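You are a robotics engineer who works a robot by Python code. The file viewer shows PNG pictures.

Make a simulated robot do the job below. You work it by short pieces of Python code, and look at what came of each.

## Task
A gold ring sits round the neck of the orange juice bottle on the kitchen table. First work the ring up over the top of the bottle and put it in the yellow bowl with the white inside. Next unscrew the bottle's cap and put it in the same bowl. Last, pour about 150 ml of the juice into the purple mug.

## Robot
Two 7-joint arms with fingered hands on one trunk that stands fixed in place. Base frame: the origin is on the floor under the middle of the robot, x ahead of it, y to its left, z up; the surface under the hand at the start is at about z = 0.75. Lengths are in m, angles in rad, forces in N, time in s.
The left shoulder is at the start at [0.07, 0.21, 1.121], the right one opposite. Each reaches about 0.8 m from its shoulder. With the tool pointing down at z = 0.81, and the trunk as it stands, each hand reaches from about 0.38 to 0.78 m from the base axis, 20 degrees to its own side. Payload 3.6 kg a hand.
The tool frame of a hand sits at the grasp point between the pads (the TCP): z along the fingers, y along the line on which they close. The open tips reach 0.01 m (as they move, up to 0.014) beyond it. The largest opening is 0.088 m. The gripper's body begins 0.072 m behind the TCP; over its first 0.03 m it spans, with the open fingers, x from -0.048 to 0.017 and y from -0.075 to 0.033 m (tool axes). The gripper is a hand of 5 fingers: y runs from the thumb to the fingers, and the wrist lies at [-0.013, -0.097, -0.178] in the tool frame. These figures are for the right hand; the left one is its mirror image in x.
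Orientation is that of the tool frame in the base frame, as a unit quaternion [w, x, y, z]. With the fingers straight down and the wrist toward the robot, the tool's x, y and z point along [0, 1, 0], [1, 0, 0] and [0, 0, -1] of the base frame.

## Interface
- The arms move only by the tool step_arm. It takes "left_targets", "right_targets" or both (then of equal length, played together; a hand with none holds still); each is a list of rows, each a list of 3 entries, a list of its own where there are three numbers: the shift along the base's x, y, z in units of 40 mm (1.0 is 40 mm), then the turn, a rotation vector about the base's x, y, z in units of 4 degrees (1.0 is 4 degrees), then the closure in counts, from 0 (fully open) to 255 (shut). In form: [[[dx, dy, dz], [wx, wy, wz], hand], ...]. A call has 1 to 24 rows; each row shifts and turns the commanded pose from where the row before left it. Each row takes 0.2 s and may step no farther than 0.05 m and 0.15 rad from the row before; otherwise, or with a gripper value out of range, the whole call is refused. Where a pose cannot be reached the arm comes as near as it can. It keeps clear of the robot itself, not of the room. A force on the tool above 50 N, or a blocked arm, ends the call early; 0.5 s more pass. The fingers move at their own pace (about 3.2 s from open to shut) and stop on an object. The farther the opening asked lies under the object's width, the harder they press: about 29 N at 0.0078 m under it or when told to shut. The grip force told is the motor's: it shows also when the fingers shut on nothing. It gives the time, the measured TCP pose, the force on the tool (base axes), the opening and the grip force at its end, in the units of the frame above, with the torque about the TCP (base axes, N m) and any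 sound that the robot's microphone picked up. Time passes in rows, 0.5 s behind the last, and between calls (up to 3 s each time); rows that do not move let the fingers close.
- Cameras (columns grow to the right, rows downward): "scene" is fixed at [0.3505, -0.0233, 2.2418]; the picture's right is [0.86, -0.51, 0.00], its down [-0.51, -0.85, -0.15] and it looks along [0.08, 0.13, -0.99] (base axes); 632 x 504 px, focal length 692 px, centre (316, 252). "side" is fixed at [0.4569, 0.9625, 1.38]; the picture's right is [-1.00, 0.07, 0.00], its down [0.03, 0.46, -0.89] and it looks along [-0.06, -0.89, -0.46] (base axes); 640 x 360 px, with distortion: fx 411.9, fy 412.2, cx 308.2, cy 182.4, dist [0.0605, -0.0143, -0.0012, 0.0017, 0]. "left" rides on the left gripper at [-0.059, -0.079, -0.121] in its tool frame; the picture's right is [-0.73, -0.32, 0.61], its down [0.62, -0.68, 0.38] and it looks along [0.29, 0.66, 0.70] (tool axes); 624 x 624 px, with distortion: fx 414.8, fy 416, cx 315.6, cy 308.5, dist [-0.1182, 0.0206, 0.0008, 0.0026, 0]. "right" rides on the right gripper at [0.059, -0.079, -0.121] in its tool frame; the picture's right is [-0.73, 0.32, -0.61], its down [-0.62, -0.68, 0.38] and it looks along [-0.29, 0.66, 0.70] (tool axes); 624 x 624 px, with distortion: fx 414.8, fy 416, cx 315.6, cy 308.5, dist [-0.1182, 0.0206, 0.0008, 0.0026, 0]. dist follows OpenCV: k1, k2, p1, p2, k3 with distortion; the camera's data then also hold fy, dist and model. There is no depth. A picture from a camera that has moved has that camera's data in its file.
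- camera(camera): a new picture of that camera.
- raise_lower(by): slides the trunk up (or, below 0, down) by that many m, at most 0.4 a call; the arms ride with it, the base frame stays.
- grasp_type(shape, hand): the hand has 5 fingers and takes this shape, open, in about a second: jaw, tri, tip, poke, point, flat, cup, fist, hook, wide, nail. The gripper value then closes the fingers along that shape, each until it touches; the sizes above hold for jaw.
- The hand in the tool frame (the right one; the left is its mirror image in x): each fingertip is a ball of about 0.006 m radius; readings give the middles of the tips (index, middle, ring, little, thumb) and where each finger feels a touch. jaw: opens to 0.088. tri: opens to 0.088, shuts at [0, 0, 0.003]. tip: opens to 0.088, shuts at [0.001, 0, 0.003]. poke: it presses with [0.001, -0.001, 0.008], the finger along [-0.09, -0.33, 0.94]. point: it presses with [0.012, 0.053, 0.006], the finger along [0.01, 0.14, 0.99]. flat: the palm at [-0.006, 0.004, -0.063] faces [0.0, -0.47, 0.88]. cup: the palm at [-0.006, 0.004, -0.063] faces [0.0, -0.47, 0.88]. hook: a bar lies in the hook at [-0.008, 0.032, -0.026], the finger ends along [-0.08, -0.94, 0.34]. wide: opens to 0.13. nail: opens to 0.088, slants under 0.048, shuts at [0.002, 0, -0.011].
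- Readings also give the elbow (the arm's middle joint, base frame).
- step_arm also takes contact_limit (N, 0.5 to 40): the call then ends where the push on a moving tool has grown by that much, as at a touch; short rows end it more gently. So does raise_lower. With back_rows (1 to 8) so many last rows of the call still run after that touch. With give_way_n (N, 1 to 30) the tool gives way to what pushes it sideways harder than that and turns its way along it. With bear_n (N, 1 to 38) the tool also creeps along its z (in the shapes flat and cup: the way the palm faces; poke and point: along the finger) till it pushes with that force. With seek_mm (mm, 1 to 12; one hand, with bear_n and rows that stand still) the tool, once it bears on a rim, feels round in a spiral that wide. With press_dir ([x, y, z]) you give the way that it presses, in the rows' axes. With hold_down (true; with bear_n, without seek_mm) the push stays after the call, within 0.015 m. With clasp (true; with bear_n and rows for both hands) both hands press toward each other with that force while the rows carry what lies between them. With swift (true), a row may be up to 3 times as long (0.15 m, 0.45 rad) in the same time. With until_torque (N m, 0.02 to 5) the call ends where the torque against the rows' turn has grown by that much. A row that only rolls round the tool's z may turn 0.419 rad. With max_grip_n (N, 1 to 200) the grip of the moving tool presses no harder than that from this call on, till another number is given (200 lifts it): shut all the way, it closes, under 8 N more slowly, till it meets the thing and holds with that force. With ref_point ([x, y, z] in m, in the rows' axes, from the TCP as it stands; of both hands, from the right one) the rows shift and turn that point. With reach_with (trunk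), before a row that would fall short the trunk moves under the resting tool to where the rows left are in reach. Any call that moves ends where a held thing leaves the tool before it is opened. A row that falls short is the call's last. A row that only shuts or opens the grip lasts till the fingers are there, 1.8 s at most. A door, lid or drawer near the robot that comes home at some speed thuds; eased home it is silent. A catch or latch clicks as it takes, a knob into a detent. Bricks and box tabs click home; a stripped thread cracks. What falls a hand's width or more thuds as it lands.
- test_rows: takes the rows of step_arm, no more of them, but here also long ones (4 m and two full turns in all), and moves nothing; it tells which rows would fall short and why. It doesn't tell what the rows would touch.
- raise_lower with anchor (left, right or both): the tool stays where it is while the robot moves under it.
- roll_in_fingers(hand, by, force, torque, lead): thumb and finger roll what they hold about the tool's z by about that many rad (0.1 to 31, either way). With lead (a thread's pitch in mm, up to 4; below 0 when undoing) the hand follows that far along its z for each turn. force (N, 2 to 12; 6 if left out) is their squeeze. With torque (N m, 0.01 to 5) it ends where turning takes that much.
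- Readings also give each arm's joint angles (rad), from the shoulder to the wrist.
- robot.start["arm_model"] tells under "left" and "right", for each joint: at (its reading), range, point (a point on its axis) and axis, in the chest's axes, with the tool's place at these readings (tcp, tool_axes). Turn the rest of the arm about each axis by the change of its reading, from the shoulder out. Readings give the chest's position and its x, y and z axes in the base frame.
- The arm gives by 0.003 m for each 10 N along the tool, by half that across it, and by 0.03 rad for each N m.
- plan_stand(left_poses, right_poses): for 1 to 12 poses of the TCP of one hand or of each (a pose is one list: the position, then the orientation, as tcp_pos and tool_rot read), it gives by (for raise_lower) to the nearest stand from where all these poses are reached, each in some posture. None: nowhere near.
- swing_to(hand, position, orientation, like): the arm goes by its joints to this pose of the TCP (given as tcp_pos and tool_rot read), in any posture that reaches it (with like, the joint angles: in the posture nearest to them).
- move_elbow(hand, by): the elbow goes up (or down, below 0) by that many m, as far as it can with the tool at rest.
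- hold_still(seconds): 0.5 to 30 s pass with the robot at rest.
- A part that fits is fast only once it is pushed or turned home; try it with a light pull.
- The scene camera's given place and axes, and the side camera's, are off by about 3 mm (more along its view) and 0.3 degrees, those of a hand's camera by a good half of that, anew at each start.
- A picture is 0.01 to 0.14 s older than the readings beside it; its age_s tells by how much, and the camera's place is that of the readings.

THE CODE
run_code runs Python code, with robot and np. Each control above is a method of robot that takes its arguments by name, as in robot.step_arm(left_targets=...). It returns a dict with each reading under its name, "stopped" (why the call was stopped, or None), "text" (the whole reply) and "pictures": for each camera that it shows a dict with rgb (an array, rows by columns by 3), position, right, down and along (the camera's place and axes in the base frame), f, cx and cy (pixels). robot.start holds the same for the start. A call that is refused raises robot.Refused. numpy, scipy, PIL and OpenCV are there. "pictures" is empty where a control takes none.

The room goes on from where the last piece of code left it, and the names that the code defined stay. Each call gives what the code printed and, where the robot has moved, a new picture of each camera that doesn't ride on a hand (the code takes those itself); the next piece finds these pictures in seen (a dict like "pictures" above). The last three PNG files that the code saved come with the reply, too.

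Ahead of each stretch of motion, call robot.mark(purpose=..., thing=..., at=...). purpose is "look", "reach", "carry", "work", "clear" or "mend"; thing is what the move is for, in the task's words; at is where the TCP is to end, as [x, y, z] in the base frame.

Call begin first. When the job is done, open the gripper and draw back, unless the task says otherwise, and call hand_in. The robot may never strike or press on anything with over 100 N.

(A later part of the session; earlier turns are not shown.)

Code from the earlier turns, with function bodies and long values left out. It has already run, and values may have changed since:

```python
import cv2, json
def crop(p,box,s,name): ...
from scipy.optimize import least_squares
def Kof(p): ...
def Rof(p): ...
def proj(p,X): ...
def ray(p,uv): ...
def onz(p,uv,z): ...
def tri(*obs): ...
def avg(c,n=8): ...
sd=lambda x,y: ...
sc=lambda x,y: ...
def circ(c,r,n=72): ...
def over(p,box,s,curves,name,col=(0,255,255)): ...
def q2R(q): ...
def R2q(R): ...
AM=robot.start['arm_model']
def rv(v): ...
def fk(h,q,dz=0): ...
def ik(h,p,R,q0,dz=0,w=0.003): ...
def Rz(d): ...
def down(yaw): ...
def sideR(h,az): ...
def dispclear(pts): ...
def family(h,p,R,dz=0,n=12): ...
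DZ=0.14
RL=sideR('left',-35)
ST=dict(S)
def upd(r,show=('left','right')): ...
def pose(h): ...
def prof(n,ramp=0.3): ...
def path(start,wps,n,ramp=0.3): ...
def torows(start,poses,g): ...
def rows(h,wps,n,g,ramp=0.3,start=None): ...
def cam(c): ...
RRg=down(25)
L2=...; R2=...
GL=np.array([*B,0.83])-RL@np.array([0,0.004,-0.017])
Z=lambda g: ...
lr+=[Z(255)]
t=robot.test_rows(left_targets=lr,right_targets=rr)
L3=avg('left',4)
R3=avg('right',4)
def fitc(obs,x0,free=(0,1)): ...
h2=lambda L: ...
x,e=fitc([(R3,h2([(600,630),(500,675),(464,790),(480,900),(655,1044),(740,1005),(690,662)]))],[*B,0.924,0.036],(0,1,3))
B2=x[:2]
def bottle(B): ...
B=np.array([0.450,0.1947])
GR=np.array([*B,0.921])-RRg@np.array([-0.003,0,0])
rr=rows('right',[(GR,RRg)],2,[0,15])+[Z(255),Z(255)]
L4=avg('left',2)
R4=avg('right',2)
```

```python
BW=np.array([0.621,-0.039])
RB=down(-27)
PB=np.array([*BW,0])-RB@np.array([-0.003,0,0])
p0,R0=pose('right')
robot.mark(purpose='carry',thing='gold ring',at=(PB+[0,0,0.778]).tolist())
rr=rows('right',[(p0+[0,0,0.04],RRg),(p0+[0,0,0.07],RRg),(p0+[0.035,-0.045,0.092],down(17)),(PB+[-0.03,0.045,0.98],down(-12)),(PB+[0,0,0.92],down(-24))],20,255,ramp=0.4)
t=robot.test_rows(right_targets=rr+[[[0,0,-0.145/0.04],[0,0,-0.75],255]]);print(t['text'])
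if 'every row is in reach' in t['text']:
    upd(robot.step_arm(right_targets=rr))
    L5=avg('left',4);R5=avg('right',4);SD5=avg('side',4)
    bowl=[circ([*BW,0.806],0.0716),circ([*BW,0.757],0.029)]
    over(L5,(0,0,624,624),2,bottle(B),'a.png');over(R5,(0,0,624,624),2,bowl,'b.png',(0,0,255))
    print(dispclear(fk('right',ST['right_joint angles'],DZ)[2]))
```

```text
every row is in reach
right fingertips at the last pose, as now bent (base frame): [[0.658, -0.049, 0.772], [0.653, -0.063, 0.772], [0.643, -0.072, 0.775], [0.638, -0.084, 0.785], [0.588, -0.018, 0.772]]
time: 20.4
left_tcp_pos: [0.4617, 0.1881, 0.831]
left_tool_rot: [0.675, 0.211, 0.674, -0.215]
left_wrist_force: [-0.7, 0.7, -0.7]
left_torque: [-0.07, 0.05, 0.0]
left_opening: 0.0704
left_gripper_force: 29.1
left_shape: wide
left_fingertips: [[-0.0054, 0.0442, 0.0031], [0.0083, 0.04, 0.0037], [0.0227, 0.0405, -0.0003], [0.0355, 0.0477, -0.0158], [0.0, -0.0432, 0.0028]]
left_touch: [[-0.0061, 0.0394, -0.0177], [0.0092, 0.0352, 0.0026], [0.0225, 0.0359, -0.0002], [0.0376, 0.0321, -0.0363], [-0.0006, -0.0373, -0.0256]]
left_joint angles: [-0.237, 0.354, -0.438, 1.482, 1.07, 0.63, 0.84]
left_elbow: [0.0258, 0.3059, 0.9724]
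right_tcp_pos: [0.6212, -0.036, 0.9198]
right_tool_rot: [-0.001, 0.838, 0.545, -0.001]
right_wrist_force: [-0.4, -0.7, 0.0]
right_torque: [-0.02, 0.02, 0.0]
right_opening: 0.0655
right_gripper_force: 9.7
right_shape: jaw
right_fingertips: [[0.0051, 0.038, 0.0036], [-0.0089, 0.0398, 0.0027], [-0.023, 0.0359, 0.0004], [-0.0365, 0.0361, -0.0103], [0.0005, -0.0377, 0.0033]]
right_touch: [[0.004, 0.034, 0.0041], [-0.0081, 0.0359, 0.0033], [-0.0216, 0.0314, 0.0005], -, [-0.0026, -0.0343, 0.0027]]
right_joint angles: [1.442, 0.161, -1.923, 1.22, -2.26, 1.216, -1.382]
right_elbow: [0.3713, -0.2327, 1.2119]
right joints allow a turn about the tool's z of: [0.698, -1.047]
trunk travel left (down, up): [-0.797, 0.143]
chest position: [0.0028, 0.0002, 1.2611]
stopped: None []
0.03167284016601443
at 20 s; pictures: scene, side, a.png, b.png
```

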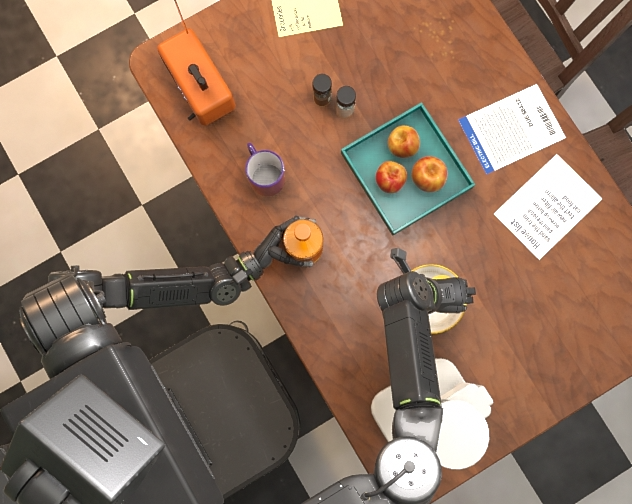

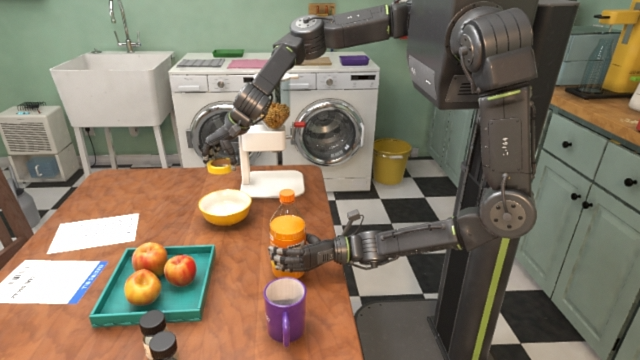

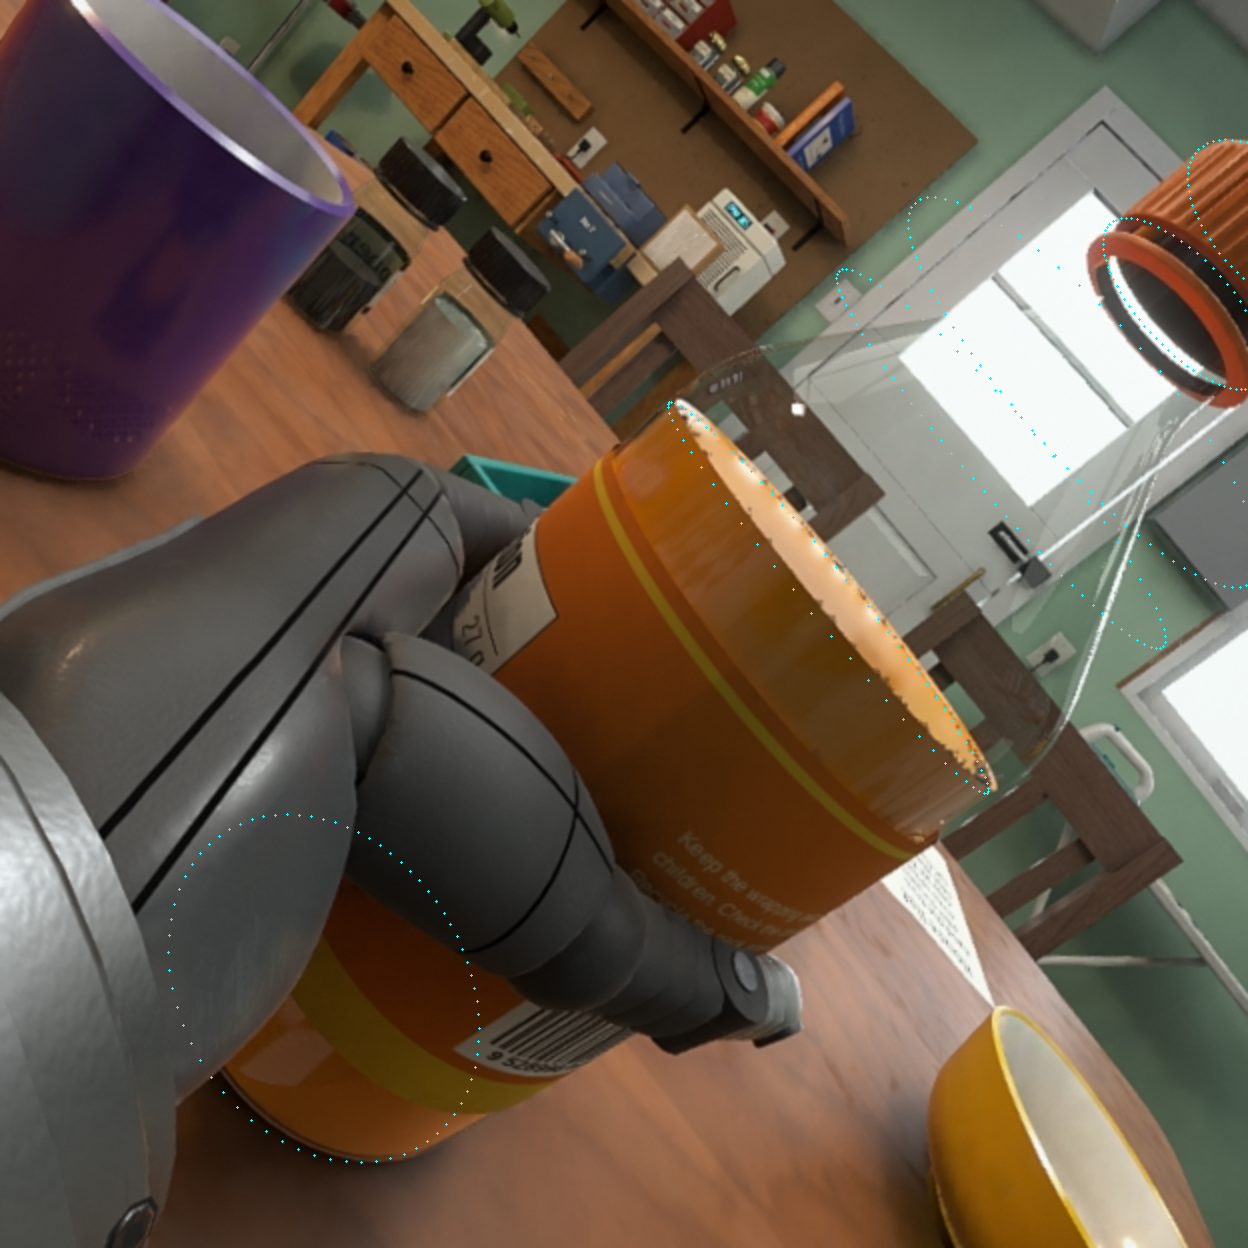

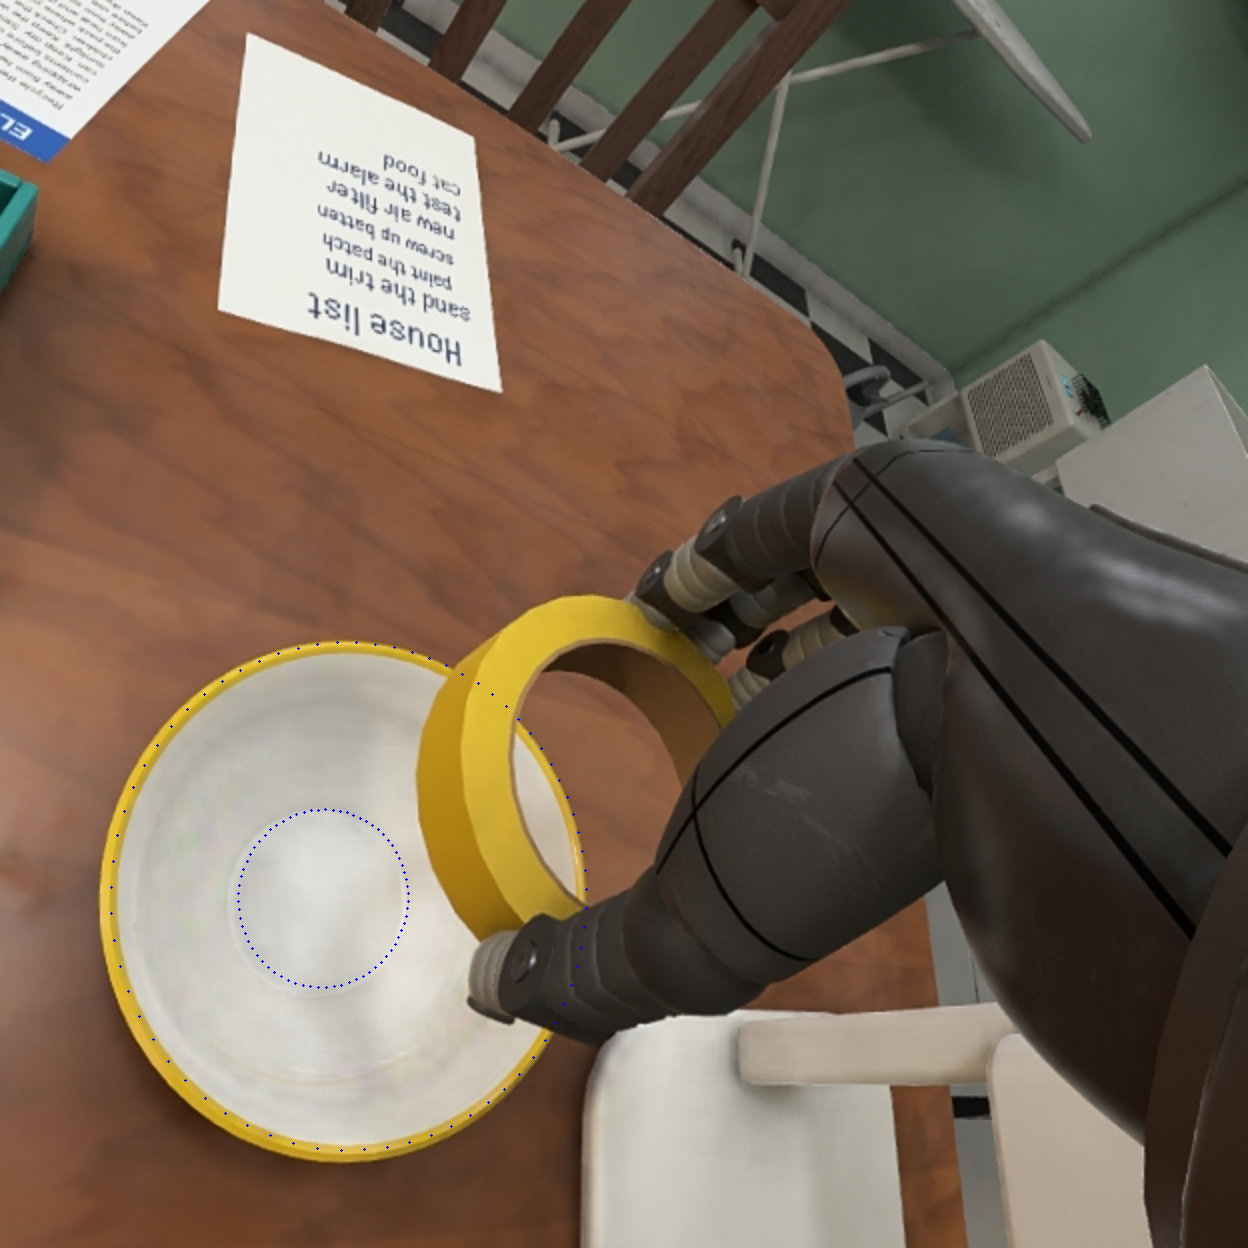

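```python
OB=np.vstack([circ([0.48,-0.24,z],0.057) for z in (1.108,1.08,1.05,1.02)]+[np.array([[x,y,1.108] for x in (0.398,0.41,0.425) for y in (-0.22,-0.24,-0.26)])])
def clr(q):
    pts=fk('right',q,DZ)[2]; u=(pts[5]-pts[4]);u/=np.linalg.norm(u)
    F=np.linspace(pts[4]-u*0.05,pts[5],30)
    return round(np.linalg.norm(F[:,None]-OB[None],axis=2).min()-0.048,3), round(np.linalg.norm(pts[3]-OB,axis=1).min()-0.062,3),pts[3].round(3)
for yawend in (-27,-33):
    q=np.array(ST['right_joint angles'])
    for z,yaw in zip(np.linspace(0.92,0.775,8),np.interp(range(8),[0,3,7],[-24,yawend,-29])):
        q,e=ik('right',PB+[0,0,z],down(yaw),q,DZ);print(round(z,3),round(yaw),round(e,4),clr(q))
```

```text
0.92 -24 0.0 (np.float64(0.021), np.float64(0.043), array([ 0.373, -0.23 ,  1.21 ]))
0.899 -25 0.0 (np.float64(0.01), np.float64(0.031), array([ 0.371, -0.222,  1.197]))
0.879 -26 0.0 (np.float64(0.002), np.float64(0.02), array([ 0.368, -0.213,  1.184]))
0.858 -27 0.0 (np.float64(-0.002), np.float64(0.011), array([ 0.364, -0.203,  1.17 ]))
0.837 -28 0.0 (np.float64(-0.002), np.float64(0.006), array([ 0.359, -0.193,  1.157]))
0.816 -28 0.0 (np.float64(0.004), np.float64(0.007), array([ 0.353, -0.181,  1.142]))
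0.796 -28 0.0 (np.float64(0.015), np.float64(0.018), array([ 0.344, -0.165,  1.128]))
0.775 -29 0.0001 (np.float64(0.038), np.float64(0.041), array([ 0.33 , -0.142,  1.111]))
0.92 -24 0.0 (np.float64(0.021), np.float64(0.043), array([ 0.373, -0.23 ,  1.21 ]))
0.899 -27 0.0 (np.float64(0.012), np.float64(0.03), array([ 0.371, -0.218,  1.196]))
0.879 -30 0.0 (np.float64(0.006), np.float64(0.019), array([ 0.368, -0.206,  1.182]))
0.858 -33 0.0 (np.float64(0.004), np.float64(0.013), array([ 0.363, -0.191,  1.167]))
0.837 -32 0.0 (np.float64(0.004), np.float64(0.01), array([ 0.358, -0.183,  1.154]))
0.816 -31 0.0 (np.float64(0.009), np.float64(0.012), array([ 0.351, -0.174,  1.141]))
0.796 -30 0.0 (np.float64(0.019), np.float64(0.021), array([ 0.343, -0.161,  1.127]))
0.775 -29 0.0001 (np.float64(0.038), np.float64(0.041), array([ 0.33 , -0.142,  1.111]))
at 20 s; pictures: none, as the robot has not moved
```

```python
def swivel(h,q,by):
    p,R,pts=fk(h,q,DZ);z=pts[3][2]+by;rg=np.array(AM[h]['range'])
    def f(x):
        a,b,c=fk(h,x,DZ);return np.r_[a-p,0.3*cv2.Rodrigues(b@R.T)[0].ravel(),0.3*(c[3][2]-z)]
    return least_squares(f,q,bounds=(rg[:,0],rg[:,1])).x
for by in (0.03,0.045,0.06):
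    q=swivel('right',np.array(ST['right_joint angles']),by);print(by,q)
    for z,yaw in zip(np.linspace(0.92,0.775,8),np.interp(range(8),[0,3,7],[-24,-30,-29])):
        q,e=ik('right',PB+[0,0,z],down(yaw),q,DZ);print(round(z,3),round(yaw),round(e,4),clr(q),q.round(2))
```

```text
0.03 [ 1.5578  0.1048 -2.1285  1.22   -2.1079  1.1062 -1.2979]
0.92 -24 0.0 (np.float64(0.042), np.float64(0.071), array([ 0.377, -0.215,  1.239])) [ 1.55  0.1  -2.13  1.19 -2.1   1.1  -1.31]
0.899 -26 0.0 (np.float64(0.032), np.float64(0.057), array([ 0.376, -0.206,  1.224])) [ 1.5   0.07 -2.14  1.13 -2.12  1.09 -1.28]
0.879 -28 0.0 (np.float64(0.024), np.float64(0.043), array([ 0.373, -0.196,  1.208])) [ 1.45  0.03 -2.15  1.06 -2.12  1.08 -1.26]
0.858 -30 0.0 (np.float64(0.018), np.float64(0.032), array([ 0.369, -0.186,  1.191])) [ 1.39 -0.   -2.16  0.97 -2.13  1.07 -1.25]
0.837 -30 0.0 (np.float64(0.014), np.float64(0.024), array([ 0.364, -0.177,  1.175])) [ 1.34 -0.03 -2.17  0.89 -2.14  1.03 -1.26]
0.816 -30 0.0 (np.float64(0.015), np.float64(0.021), array([ 0.357, -0.168,  1.158])) [ 1.28 -0.06 -2.18  0.8  -2.15  0.99 -1.28]
0.796 -29 0.0 (np.float64(0.023), np.float64(0.026), array([ 0.348, -0.155,  1.14 ])) [ 1.22 -0.1  -2.18  0.68 -2.15  0.94 -1.32]
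0.775 -29 0.0001 (np.float64(0.041), np.float64(0.044), array([ 0.333, -0.137,  1.119])) [ 1.13 -0.16 -2.18  0.51 -2.14  0.88 -1.39]
0.045 [ 1.6149  0.0649 -2.2366  1.2201 -2.0259  1.042  -1.2584]
0.92 -24 0.0 (np.float64(0.053), np.float64(0.086), array([ 0.378, -0.205,  1.253])) [ 1.6   0.06 -2.24  1.19 -2.02  1.04 -1.27]
0.899 -26 0.0 (np.float64(0.043), np.float64(0.071), array([ 0.377, -0.197,  1.237])) [ 1.55  0.03 -2.25  1.13 -2.03  1.03 -1.24]
0.879 -28 0.0 (np.float64(0.035), np.float64(0.057), array([ 0.374, -0.187,  1.22 ])) [ 1.5  -0.   -2.26  1.06 -2.04  1.03 -1.23]
0.858 -30 0.0 (np.float64(0.029), np.float64(0.045), array([ 0.37 , -0.177,  1.202])) [ 1.44 -0.03 -2.26  0.97 -2.04  1.02 -1.22]
0.837 -30 0.0 (np.float64(0.023), np.float64(0.035), array([ 0.366, -0.17 ,  1.185])) [ 1.38 -0.06 -2.28  0.89 -2.05  0.99 -1.23]
0.816 -30 0.0 (np.float64(0.022), np.float64(0.03), array([ 0.359, -0.161,  1.166])) [ 1.32 -0.09 -2.28  0.8  -2.06  0.95 -1.25]
0.796 -29 0.0 (np.float64(0.027), np.float64(0.032), array([ 0.349, -0.15 ,  1.146])) [ 1.24 -0.13 -2.29  0.68 -2.06  0.91 -1.29]
0.775 -29 0.0001 (np.float64(0.043), np.float64(0.046), array([ 0.334, -0.134,  1.123])) [ 1.15 -0.18 -2.29  0.51 -2.04  0.86 -1.37]
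0.06 [ 1.6719  0.0146 -2.3517  1.2201 -1.9358  0.9689 -1.2207]
0.92 -24 0.0 (np.float64(0.065), np.float64(0.102), array([ 0.377, -0.192,  1.268])) [ 1.66  0.01 -2.35  1.19 -1.93  0.97 -1.23]
0.899 -26 0.0 (np.float64(0.055), np.float64(0.086), array([ 0.377, -0.184,  1.25 ])) [ 1.6  -0.02 -2.36  1.13 -1.94  0.97 -1.21]
0.879 -28 0.0 (np.float64(0.047), np.float64(0.072), array([ 0.375, -0.176,  1.232])) [ 1.54 -0.05 -2.37  1.06 -1.94  0.97 -1.19]
0.858 -30 0.0 (np.float64(0.04), np.float64(0.058), array([ 0.371, -0.167,  1.213])) [ 1.48 -0.08 -2.38  0.97 -1.94  0.96 -1.19]
0.837 -30 0.0 (np.float64(0.034), np.float64(0.047), array([ 0.366, -0.161,  1.194])) [ 1.42 -0.1  -2.39  0.89 -1.95  0.94 -1.2 ]
0.816 -30 0.0 (np.float64(0.031), np.float64(0.04), array([ 0.36 , -0.153,  1.175])) [ 1.35 -0.12 -2.4   0.8  -1.96  0.9  -1.23]
0.796 -29 0.0 (np.float64(0.034), np.float64(0.038), array([ 0.35 , -0.144,  1.153])) [ 1.27 -0.15 -2.4   0.68 -1.95  0.87 -1.27]
0.775 -29 0.0001 (np.float64(0.046), np.float64(0.049), array([ 0.335, -0.13 ,  1.127])) [ 1.18 -0.2  -2.4   0.51 -1.94  0.83 -1.35]
at 20 s; pictures: none, as the robot has not moved
```

```python
RB=down(-28)
PB=np.array([0.6205,-0.038,0])-RB@np.array([-0.003,0,0])
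robot.mark(purpose='carry',thing='gold ring',at=(PB+[0,0,0.775]).tolist())
upd(robot.move_elbow(hand='right',by=0.055),())
print(ST['right_elbow'],ST['right_tcp_pos'],clr(ST['right_joint angles']))
upd(robot.step_arm(right_targets=rows('right',[(PB+[0,0,0.86],RB)],5,255)),())
c=clr(ST['right_joint angles']);print(c)
if min(c[:2])>0.022:
    upd(robot.step_arm(right_targets=rows('right',[(PB+[0,0,0.79],RB)],6,255)),())
    print(clr(ST['right_joint angles']))
    upd(robot.step_arm(right_targets=rows('right',[(PB+[0,0,0.775],RB)],4,255),contact_limit=2),('right',))
R6=avg('right',2);L6=avg('left',2)
crop(R6,(0,0,624,624),1.5,'a.png');crop(cam('side'),(170,0,400,290),4,'b.png')
```

```text
time: 21.7
trunk travel left (down, up): [-0.797, 0.143]
chest position: [0.004, 0.0007, 1.2618]
stopped: None []
[0.3767, -0.1986, 1.2641] [0.6212, -0.036, 0.9198] (np.float64(0.062), np.float64(0.099), array([ 0.378, -0.198,  1.266]))
time: 23.2
trunk travel left (down, up): [-0.797, 0.143]
chest position: [0.0041, 0.0009, 1.2619]
stopped: None []
(np.float64(0.011), np.float64(0.027), array([ 0.369, -0.197,  1.19 ]))
at 23 s; pictures: scene, side, a.png, b.png
```

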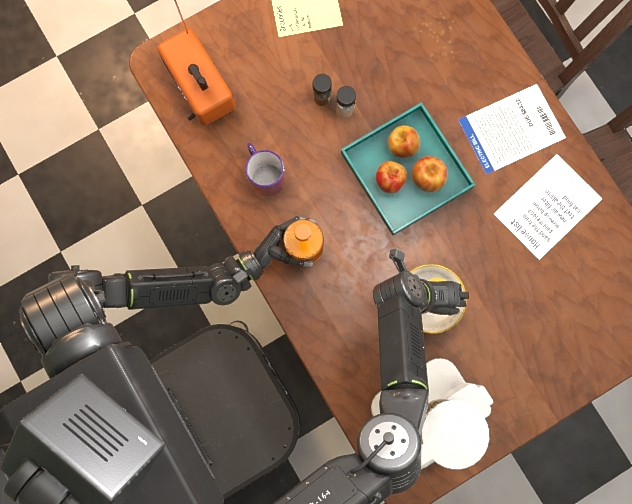

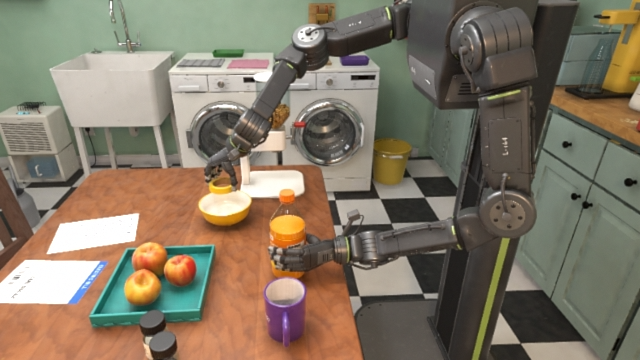

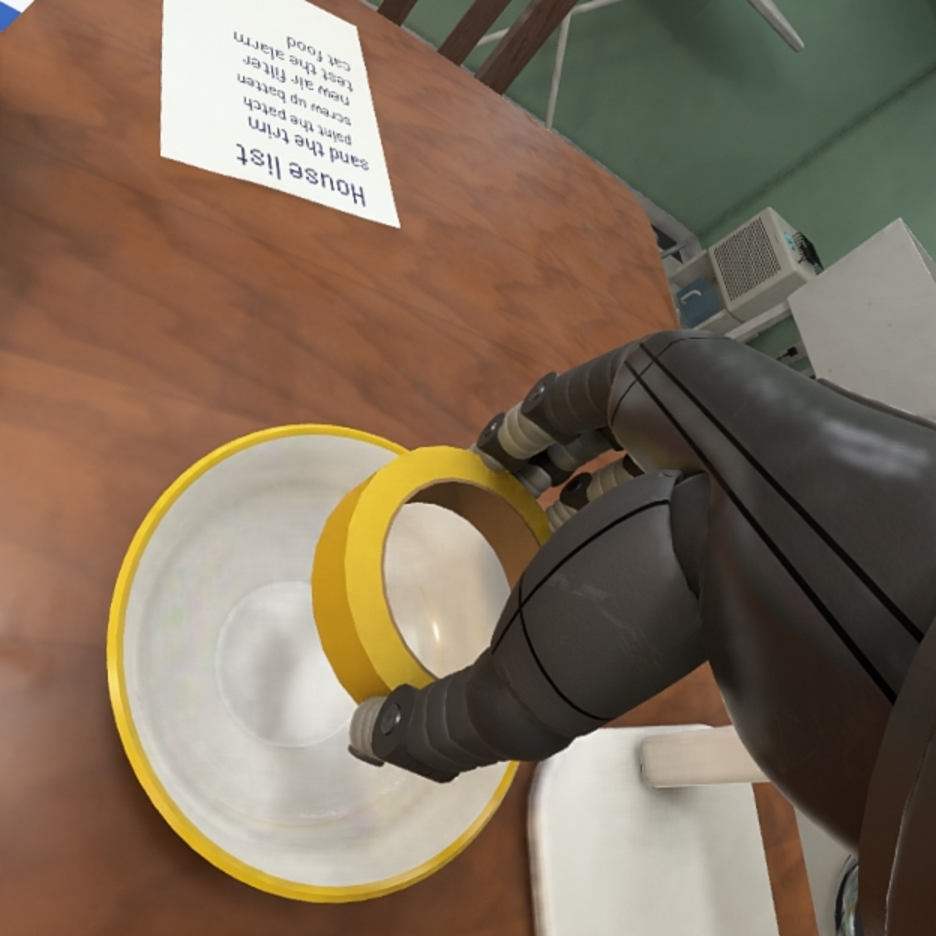

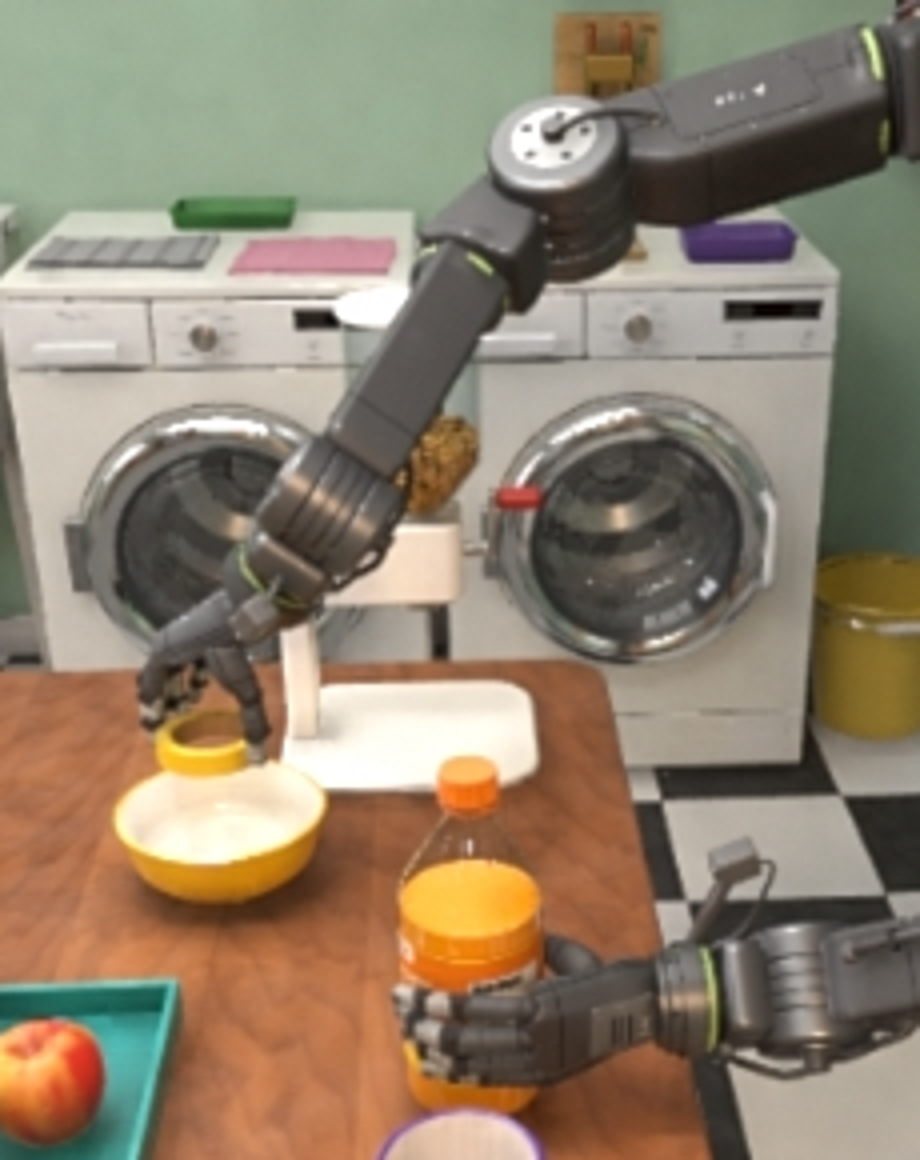

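```python
print(ST['right_joint angles'],ST['right_tcp_pos'])
def ikq3(p,R,q,q3):
    rg=np.array(AM['right']['range'])
    def f(x):
        a,b,c=fk('right',x,DZ);return np.r_[a-p,0.3*cv2.Rodrigues(b@R.T)[0].ravel(),0.02*(x[2]-q3)]
    s=least_squares(f,q,bounds=(rg[:,0],rg[:,1]),max_nfev=40);return s.x,np.linalg.norm(s.fun[:6])
q=np.array(ST['right_joint angles'])
for z,yaw,off in [(0.845,-40,0.008),(0.845,-45,0.015),(0.83,-45,0.012),(0.83,-52,0.012),(0.815,-45,0.008),(0.815,-52,0.008),(0.80,-42,0.004),(0.80,-48,0.004),(0.787,-38,0),(0.787,-42,0),(0.775,-32,0),(0.775,-35,0)]:
    o=[]
    for q3 in (-2.15,-1.9,-1.6):
        x,e=ikq3(PB+[off*.4,off,z],down(yaw),q,q3);c=clr(x);o.append((float(c[0]),float(c[1]),round(float(x[3]),2),round(float(x[5]),2),round(float(e),4)))
    print(z,yaw,off,o)
```

```text
[1.384, 0.04, -2.101, 1.03, -2.203, 1.089, -1.26] [0.6231, -0.0352, 0.8607]
0.845 -40 0.008 [(0.036, 0.041, 0.73, 1.13, 0.0), (0.023, 0.027, 0.73, 1.22, 0.0), (0.022, 0.021, 0.73, 1.29, 0.0)]
0.845 -45 0.015 [(0.056, 0.061, 0.54, 1.16, 0.0), (0.047, 0.053, 0.54, 1.22, 0.0), (0.047, 0.05, 0.54, 1.28, 0.0)]
0.83 -45 0.012 [(0.06, 0.067, 0.45, 1.13, 0.0), (0.055, 0.062, 0.45, 1.18, 0.0), (0.057, 0.061, 0.45, 1.23, 0.0)]
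0.83 -52 0.012 [(0.091, 0.101, 0.19, 1.15, 0.0044), (0.089, 0.101, 0.19, 1.17, 0.0044), (0.09, 0.101, 0.19, 1.19, 0.0044)]
0.815 -45 0.008 [(0.071, 0.078, 0.33, 1.08, 0.0), (0.069, 0.077, 0.33, 1.12, 0.0), (0.071, 0.076, 0.33, 1.16, 0.0)]
0.815 -52 0.008 [(0.089, 0.098, 0.19, 1.12, 0.0074), (0.088, 0.098, 0.19, 1.15, 0.0074), (0.089, 0.098, 0.19, 1.17, 0.0074)]
0.8 -42 0.004 [(0.068, 0.075, 0.33, 1.03, 0.0), (0.067, 0.074, 0.33, 1.07, 0.0), (0.068, 0.074, 0.33, 1.1, 0.0)]
0.8 -48 0.004 [(0.086, 0.096, 0.19, 1.06, 0.0059), (0.085, 0.096, 0.19, 1.08, 0.0059), (0.086, 0.096, 0.19, 1.1, 0.0059)]
0.787 -38 0 [(0.058, 0.063, 0.39, 0.98, 0.0), (0.056, 0.061, 0.39, 1.02, 0.0), (0.059, 0.063, 0.39, 1.06, 0.0)]
0.787 -42 0 [(0.082, 0.092, 0.19, 0.98, 0.0018), (0.081, 0.092, 0.19, 1.0, 0.0018), (0.082, 0.092, 0.19, 1.02, 0.0018)]
0.775 -32 0 [(0.052, 0.056, 0.42, 0.91, 0.0), (0.05, 0.055, 0.42, 0.95, 0.0), (0.053, 0.057, 0.42, 0.99, 0.0)]
0.775 -35 0 [(0.07, 0.078, 0.28, 0.91, 0.0), (0.069, 0.077, 0.28, 0.94, 0.0), (0.07, 0.078, 0.28, 0.96, 0.0)]
at 23 s; pictures: none, as the robot has not moved
```

```python
PB=np.array([0.622,-0.036,0])
W=[(PB+[0.005,0.012,0.845],down(-41)),(PB+[0.003,0.007,0.815],down(-41)),(PB+[0,0,0.789],down(-36))]
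rr=rows('right',W,8,255)
t=robot.test_rows(right_targets=rr);print(t['text'])
if 'every row is in reach' in t['text']:
    upd(robot.step_arm(right_targets=rr),('right',))
    print(clr(ST['right_joint angles']))
    upd(robot.step_arm(right_targets=rows('right',[(PB+[0,0,0.775],down(-31))],4,255),contact_limit=2),('right',))
    print(clr(ST['right_joint angles']))
R6=avg('right',2)
crop(R6,(0,0,624,624),1.5,'a.png');crop(cam('side'),(170,0,400,290),4,'b.png')
```

```text
every row is in reach
right fingertips at the last pose, as now bent (base frame): [[0.655, -0.054, 0.784], [0.649, -0.067, 0.785], [0.636, -0.075, 0.788], [0.63, -0.086, 0.798], [0.591, -0.013, 0.785]]
time: 25.3
right_tcp_pos: [0.6215, -0.0371, 0.7884]
right_tool_rot: [-0.001, 0.892, 0.452, -0.001]
right_wrist_force: [-0.5, -0.7, 0.3]
right_torque: [-0.02, -0.04, 0.01]
right_opening: 0.0655
right_gripper_force: 10.1
right_shape: jaw
right_fingertips: [[0.0051, 0.038, 0.0036], [-0.0089, 0.0398, 0.0027], [-0.023, 0.0359, 0.0004], [-0.0365, 0.0361, -0.0103], [0.0005, -0.0377, 0.0033]]
right_touch: [[0.0033, 0.034, 0.0034], [-0.0072, 0.0358, 0.0031], [-0.0217, 0.0311, -0.0004], -, [-0.0009, -0.0338, 0.0027]]
right_joint angles: [1.084, -0.126, -1.841, 0.548, -2.414, 1.068, -1.368]
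right_elbow: [0.3322, -0.1431, 1.1126]
right joints allow a turn about the tool's z of: [0.0, -1.047]
trunk travel left (down, up): [-0.797, 0.143]
chest position: [0.0037, 0.0011, 1.2607]
stopped: None []
(np.float64(0.037), np.float64(0.039), array([ 0.332, -0.144,  1.114]))
time: 27.1
right_tcp_pos: [0.6221, -0.0349, 0.7755]
right_tool_rot: [0.003, 0.871, 0.491, -0.002]
right_wrist_force: [0.1, -1.2, 0.1]
right_torque: [0.02, 0.01, 0.03]
right_opening: 0.0655
right_gripper_force: 10.1
right_shape: jaw
right_fingertips: [[0.0051, 0.038, 0.0036], [-0.0089, 0.0398, 0.0027], [-0.0231, 0.0343, 0.0], [-0.0365, 0.0361, -0.0103], [0.0012, -0.0387, 0.0036]]
right_touch: [[0.0042, 0.0338, 0.0044], [-0.0071, 0.0366, 0.0034], [-0.0216, 0.0304, -0.0004], -, [-0.001, -0.0336, 0.0027]]
right_joint angles: [1.058, -0.141, -1.861, 0.492, -2.424, 0.979, -1.436]
right_elbow: [0.3292, -0.1393, 1.1072]
right joints allow a turn about the tool's z of: [0.0, -0.873]
trunk travel left (down, up): [-0.797, 0.143]
chest position: [0.0036, 0.0012, 1.2607]
stopped in row 4 (right hand): the force on the tool changed by as much as was asked; the commanded pose now lies on the row's line, as far along as the tool got
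stopped: stopped in row 4 (right hand): the force on the tool changed by as much as was asked; the commanded pose now lies on the row's line, as far along as the tool got []
(np.float64(0.042), np.float64(0.045), array([ 0.327, -0.14 ,  1.107]))
at 27 s; pictures: scene, side, a.png, b.png
```

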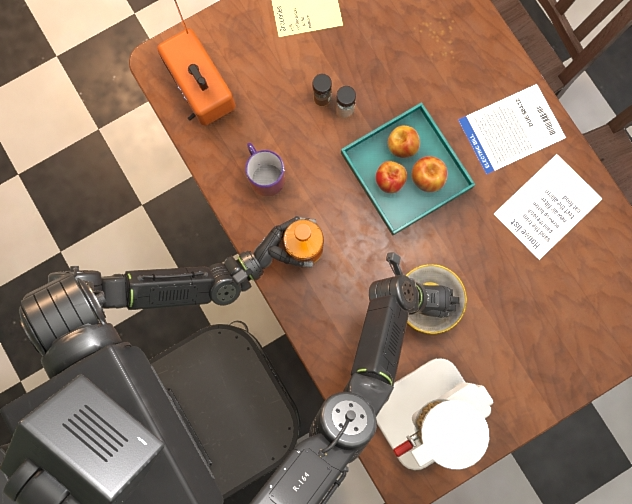

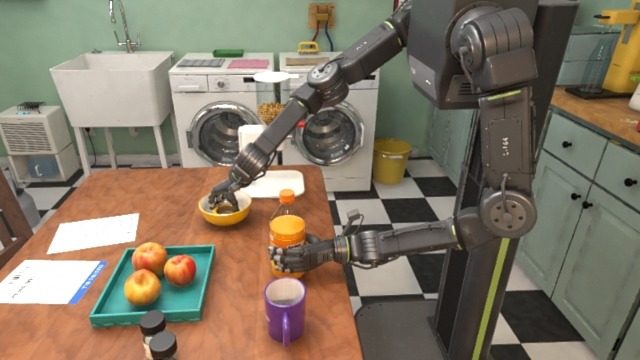

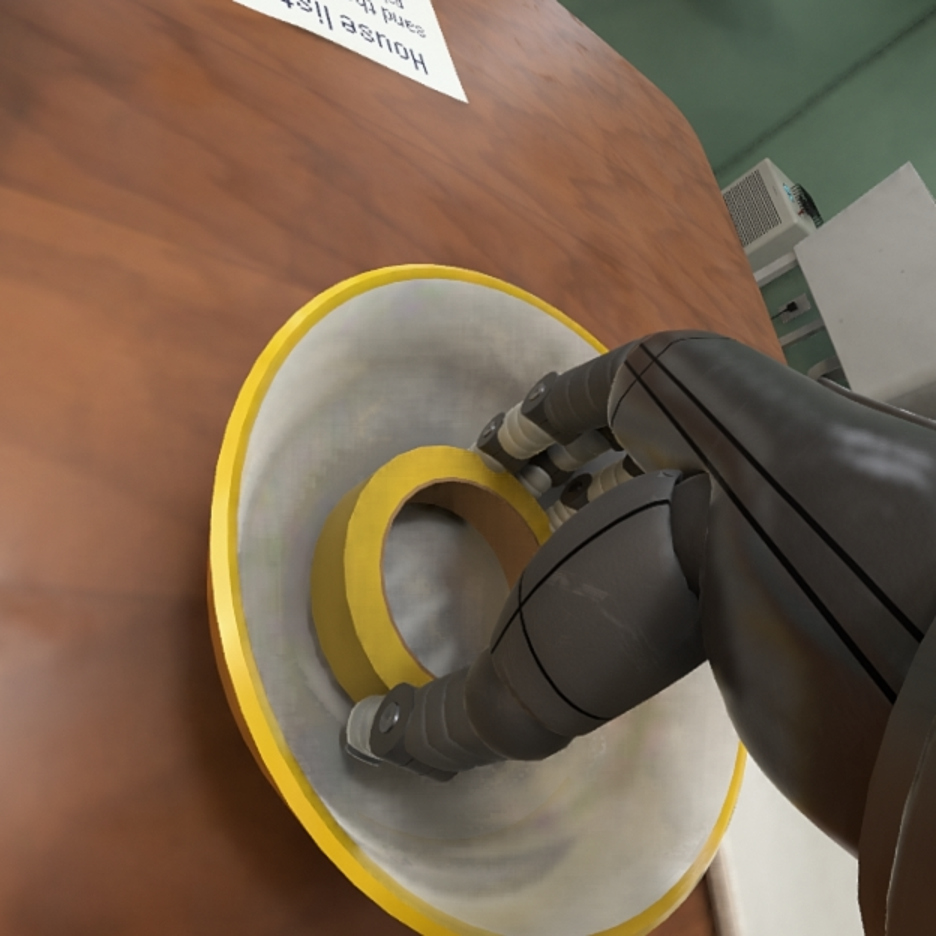

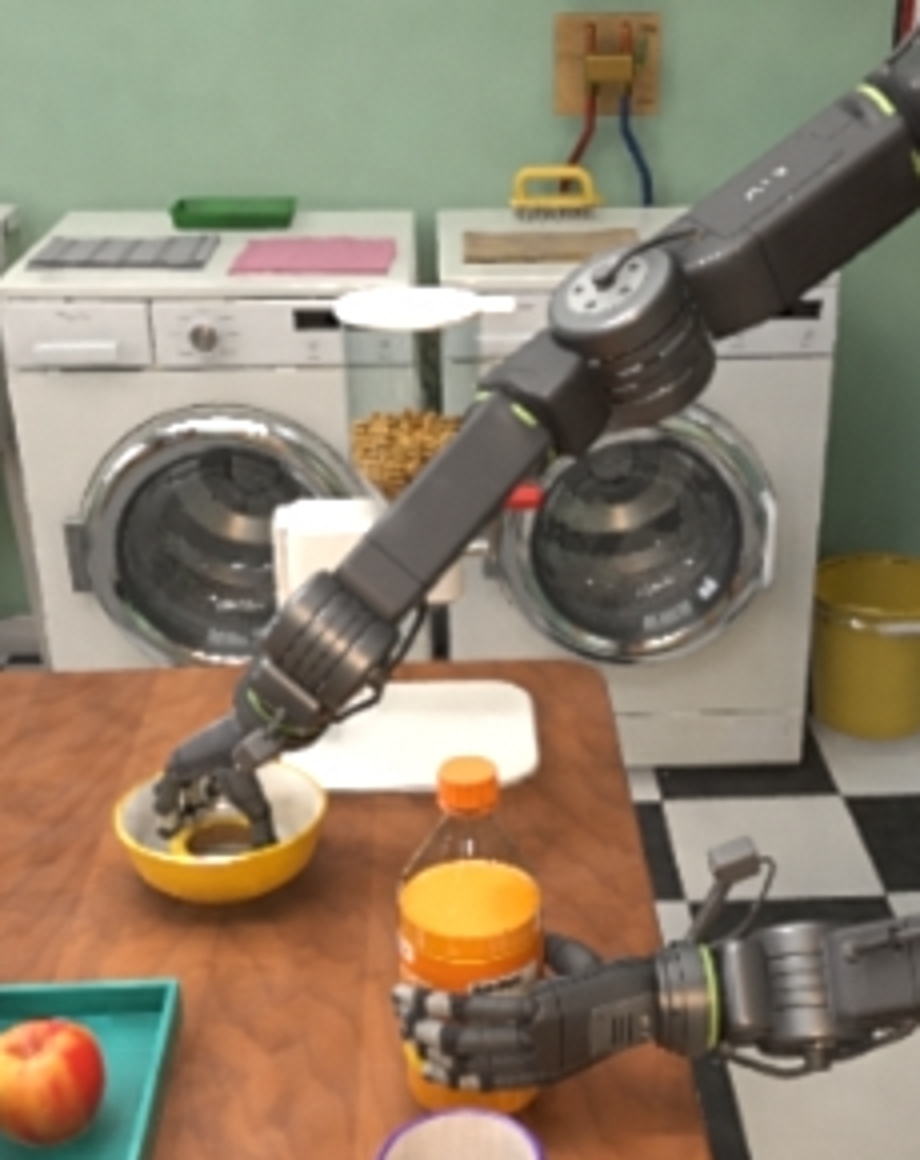

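```python
B=np.array([0.4503,0.1952])
p0,R0=pose('right')
st=(p0+[0,0,0.002],R0)
rel=[[[0,0,0.002/0.04],[0,0,0],35],Z(35),Z(35)]
RC=down(5)
W=[(PB+[0,0,0.79],down(-37)),(PB+[0.003,0.007,0.82],down(-41)),([0.612,0.03,0.875],down(-32)),([0.555,0.11,0.97],down(-10)),([0.495,0.17,1.003],down(3)),([*B,0.995],down(8))]
rr=rows('right',W,19,35,start=st)
q=np.array(ST['right_joint angles'])
for p,R in path(st,W,19):
    q,e=ikq3(p,R,q,-1.9);print(p.round(3),clr(q)[:2],q[[1,3,5]].round(2),round(e,4))
t=robot.test_rows(right_targets=rel+rr);print(t['text'])
if 'every row is in reach' in t['text']:
    robot.mark(purpose='clear',thing='gold ring',at=st[0].tolist())
    upd(robot.step_arm(right_targets=rel),('right',))
    crop(cam('right'),(0,0,624,624),1.5,'a.png')
```

```text
[ 0.622 -0.035  0.778] (np.float64(0.047), np.float64(0.051)) [-0.16  0.45  0.97] 0.0
[ 0.622 -0.036  0.78 ] (np.float64(0.048), np.float64(0.052)) [-0.17  0.45  0.98] 0.0
[ 0.622 -0.036  0.787] (np.float64(0.047), np.float64(0.05)) [-0.17  0.46  1.02] 0.0
[ 0.623 -0.034  0.802] (np.float64(0.042), np.float64(0.044)) [-0.15  0.52  1.09] 0.0
[ 0.625 -0.026  0.826] (np.float64(0.035), np.float64(0.039)) [-0.14  0.61  1.17] 0.0
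[ 0.621 -0.005  0.848] (np.float64(0.034), np.float64(0.037)) [-0.12  0.71  1.21] 0.0
[0.615 0.022 0.868] (np.float64(0.044), np.float64(0.045)) [-0.14  0.78  1.24] 0.0
[0.607 0.043 0.89 ] (np.float64(0.051), np.float64(0.049)) [-0.13  0.89  1.26] 0.0
[0.595 0.062 0.914] (np.float64(0.059), np.float64(0.055)) [-0.11  1.01  1.28] 0.0
[0.581 0.079 0.938] (np.float64(0.072), np.float64(0.066)) [-0.1   1.12  1.3 ] 0.0
[0.566 0.097 0.959] (np.float64(0.088), np.float64(0.079)) [-0.1   1.21  1.3 ] 0.0
[0.549 0.117 0.975] (np.float64(0.104), np.float64(0.093)) [-0.11  1.27  1.29] 0.0
[0.53  0.139 0.991] (np.float64(0.123), np.float64(0.109)) [-0.14  1.32  1.29] 0.0
[0.508 0.159 1.001] (np.float64(0.14), np.float64(0.124)) [-0.18  1.37  1.28] 0.0
[0.489 0.174 1.003] (np.float64(0.148), np.float64(0.13)) [-0.2   1.4   1.28] 0.0
[0.473 0.184 1.001] (np.float64(0.153), np.float64(0.134)) [-0.22  1.43  1.28] 0.0
[0.461 0.19  0.998] (np.float64(0.156), np.float64(0.135)) [-0.24  1.45  1.29] 0.0
[0.453 0.194 0.996] (np.float64(0.157), np.float64(0.135)) [-0.25  1.46  1.29] 0.0
[0.45  0.195 0.995] (np.float64(0.157), np.float64(0.135)) [-0.25  1.46  1.29] 0.0
every row is in reach
right fingertips at the last pose, as now bent (base frame): [[0.487, 0.206, 0.991], [0.491, 0.192, 0.992], [0.487, 0.177, 0.995], [0.491, 0.165, 1.005], [0.413, 0.191, 0.992]]
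time: 28.4
right_tcp_pos: [0.6223, -0.0343, 0.778]
right_tool_rot: [0.003, 0.871, 0.491, -0.002]
right_wrist_force: [0.0, -1.6, 3.0]
right_mean force: [0.31, -0.31, 0.56]
right_torque: [0.02, 0.01, -0.01]
right_opening: 0.0772
right_gripper_force: 0.1
right_shape: jaw
right_fingertips: [[0.0049, 0.0414, 0.0039], [-0.0097, 0.0444, 0.0026], [-0.0226, 0.0441, -0.0004], [-0.036, 0.0441, -0.0136], [-0.0004, -0.0432, 0.002]]
right_touch: [[0.0088, 0.048, 0.0084], -, -, -, [0.003, -0.0491, 0.008]]
right_joint angles: [1.065, -0.131, -1.861, 0.515, -2.424, 0.988, -1.431]
right_elbow: [0.33, -0.1432, 1.1053]
right joints allow a turn about the tool's z of: [0.0, -1.047]
trunk travel left (down, up): [-0.797, 0.143]
chest position: [0.0034, 0.0012, 1.2608]
stopped: None []
at 28 s; pictures: scene, side, a.png
```

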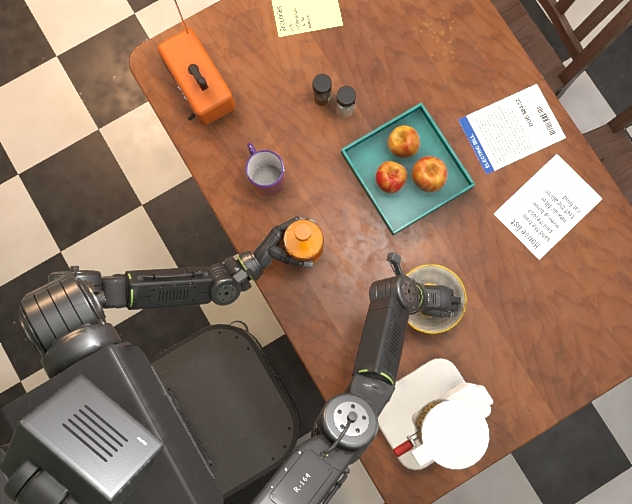

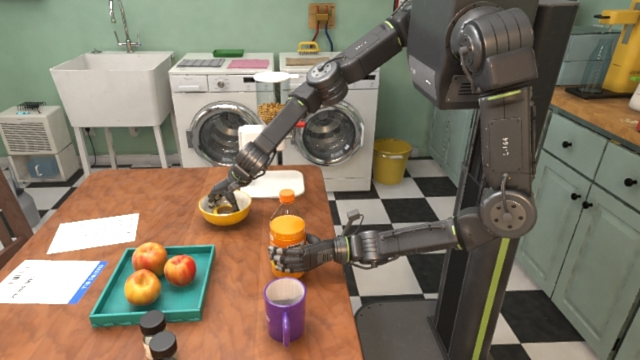

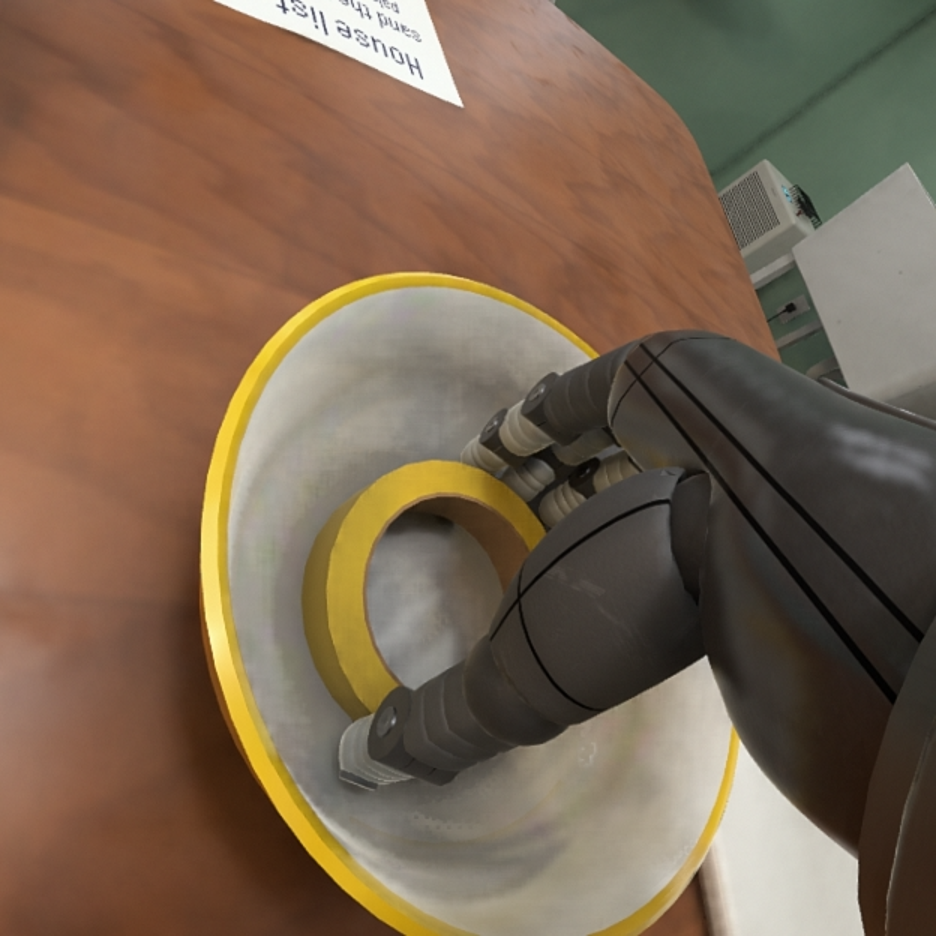

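```python
robot.mark(purpose='reach',thing="bottle's cap",at=[*B,0.955])
upd(robot.step_arm(right_targets=rows('right',W,19,35)),())
upd(robot.grasp_type(shape='tip',hand='right'))
R7=avg('right',4);SC7=avg('scene',4)
over(R7,(0,0,624,624),2,bottle(B)[:2],'a.png');crop(SC7,(380,250,490,360),6,'b.png')
```

```text
time: 32.5
trunk travel left (down, up): [-0.797, 0.143]
chest position: [0.0034, 0.0012, 1.2596]
stopped: None []
time: 33.5
left_tcp_pos: [0.4619, 0.1881, 0.8311]
left_tool_rot: [0.674, 0.21, 0.674, -0.215]
left_wrist_force: [-0.4, -0.9, 0.3]
left_torque: [0.01, 0.0, -0.02]
left_opening: 0.0718
left_gripper_force: 29.1
left_shape: wide
left_fingertips: [[-0.0054, 0.0443, 0.0029], [0.0086, 0.0389, 0.0045], [0.0224, 0.0399, 0.0023], [0.0357, 0.0485, -0.0167], [-0.001, -0.0439, 0.0024]]
left_touch: [[-0.006, 0.039, -0.016], [0.0091, 0.0352, 0.0039], [0.0233, 0.0362, -0.0001], -, [-0.001, -0.0375, -0.0268]]
left_joint angles: [-0.237, 0.353, -0.436, 1.485, 1.075, 0.623, 0.836]
left_elbow: [0.0282, 0.3042, 0.9728]
right_tcp_pos: [0.4521, 0.1953, 0.9941]
right_tool_rot: [-0.001, 0.657, 0.754, -0.001]
right_wrist_force: [0.1, -0.2, -0.1]
right_torque: [-0.03, -0.04, -0.02]
right_opening: 0.0816
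right_gripper_force: 0.0
right_shape: tip
right_fingertips: [[0.0007, 0.0492, 0.0019], [-0.0082, -0.0029, -0.0363], [-0.0211, -0.0059, -0.0445], [-0.0309, -0.0074, -0.0475], [-0.0001, -0.05, 0.0006]]
right_joint angles: [1.47, -0.206, -1.756, 1.473, -2.306, 1.426, -1.475]
right_elbow: [0.362, -0.1179, 1.2287]
trunk travel left (down, up): [-0.797, 0.143]
chest position: [0.0034, 0.0012, 1.2596]
stopped: None []
at 34 s; pictures: scene, side, a.png, b.png
```

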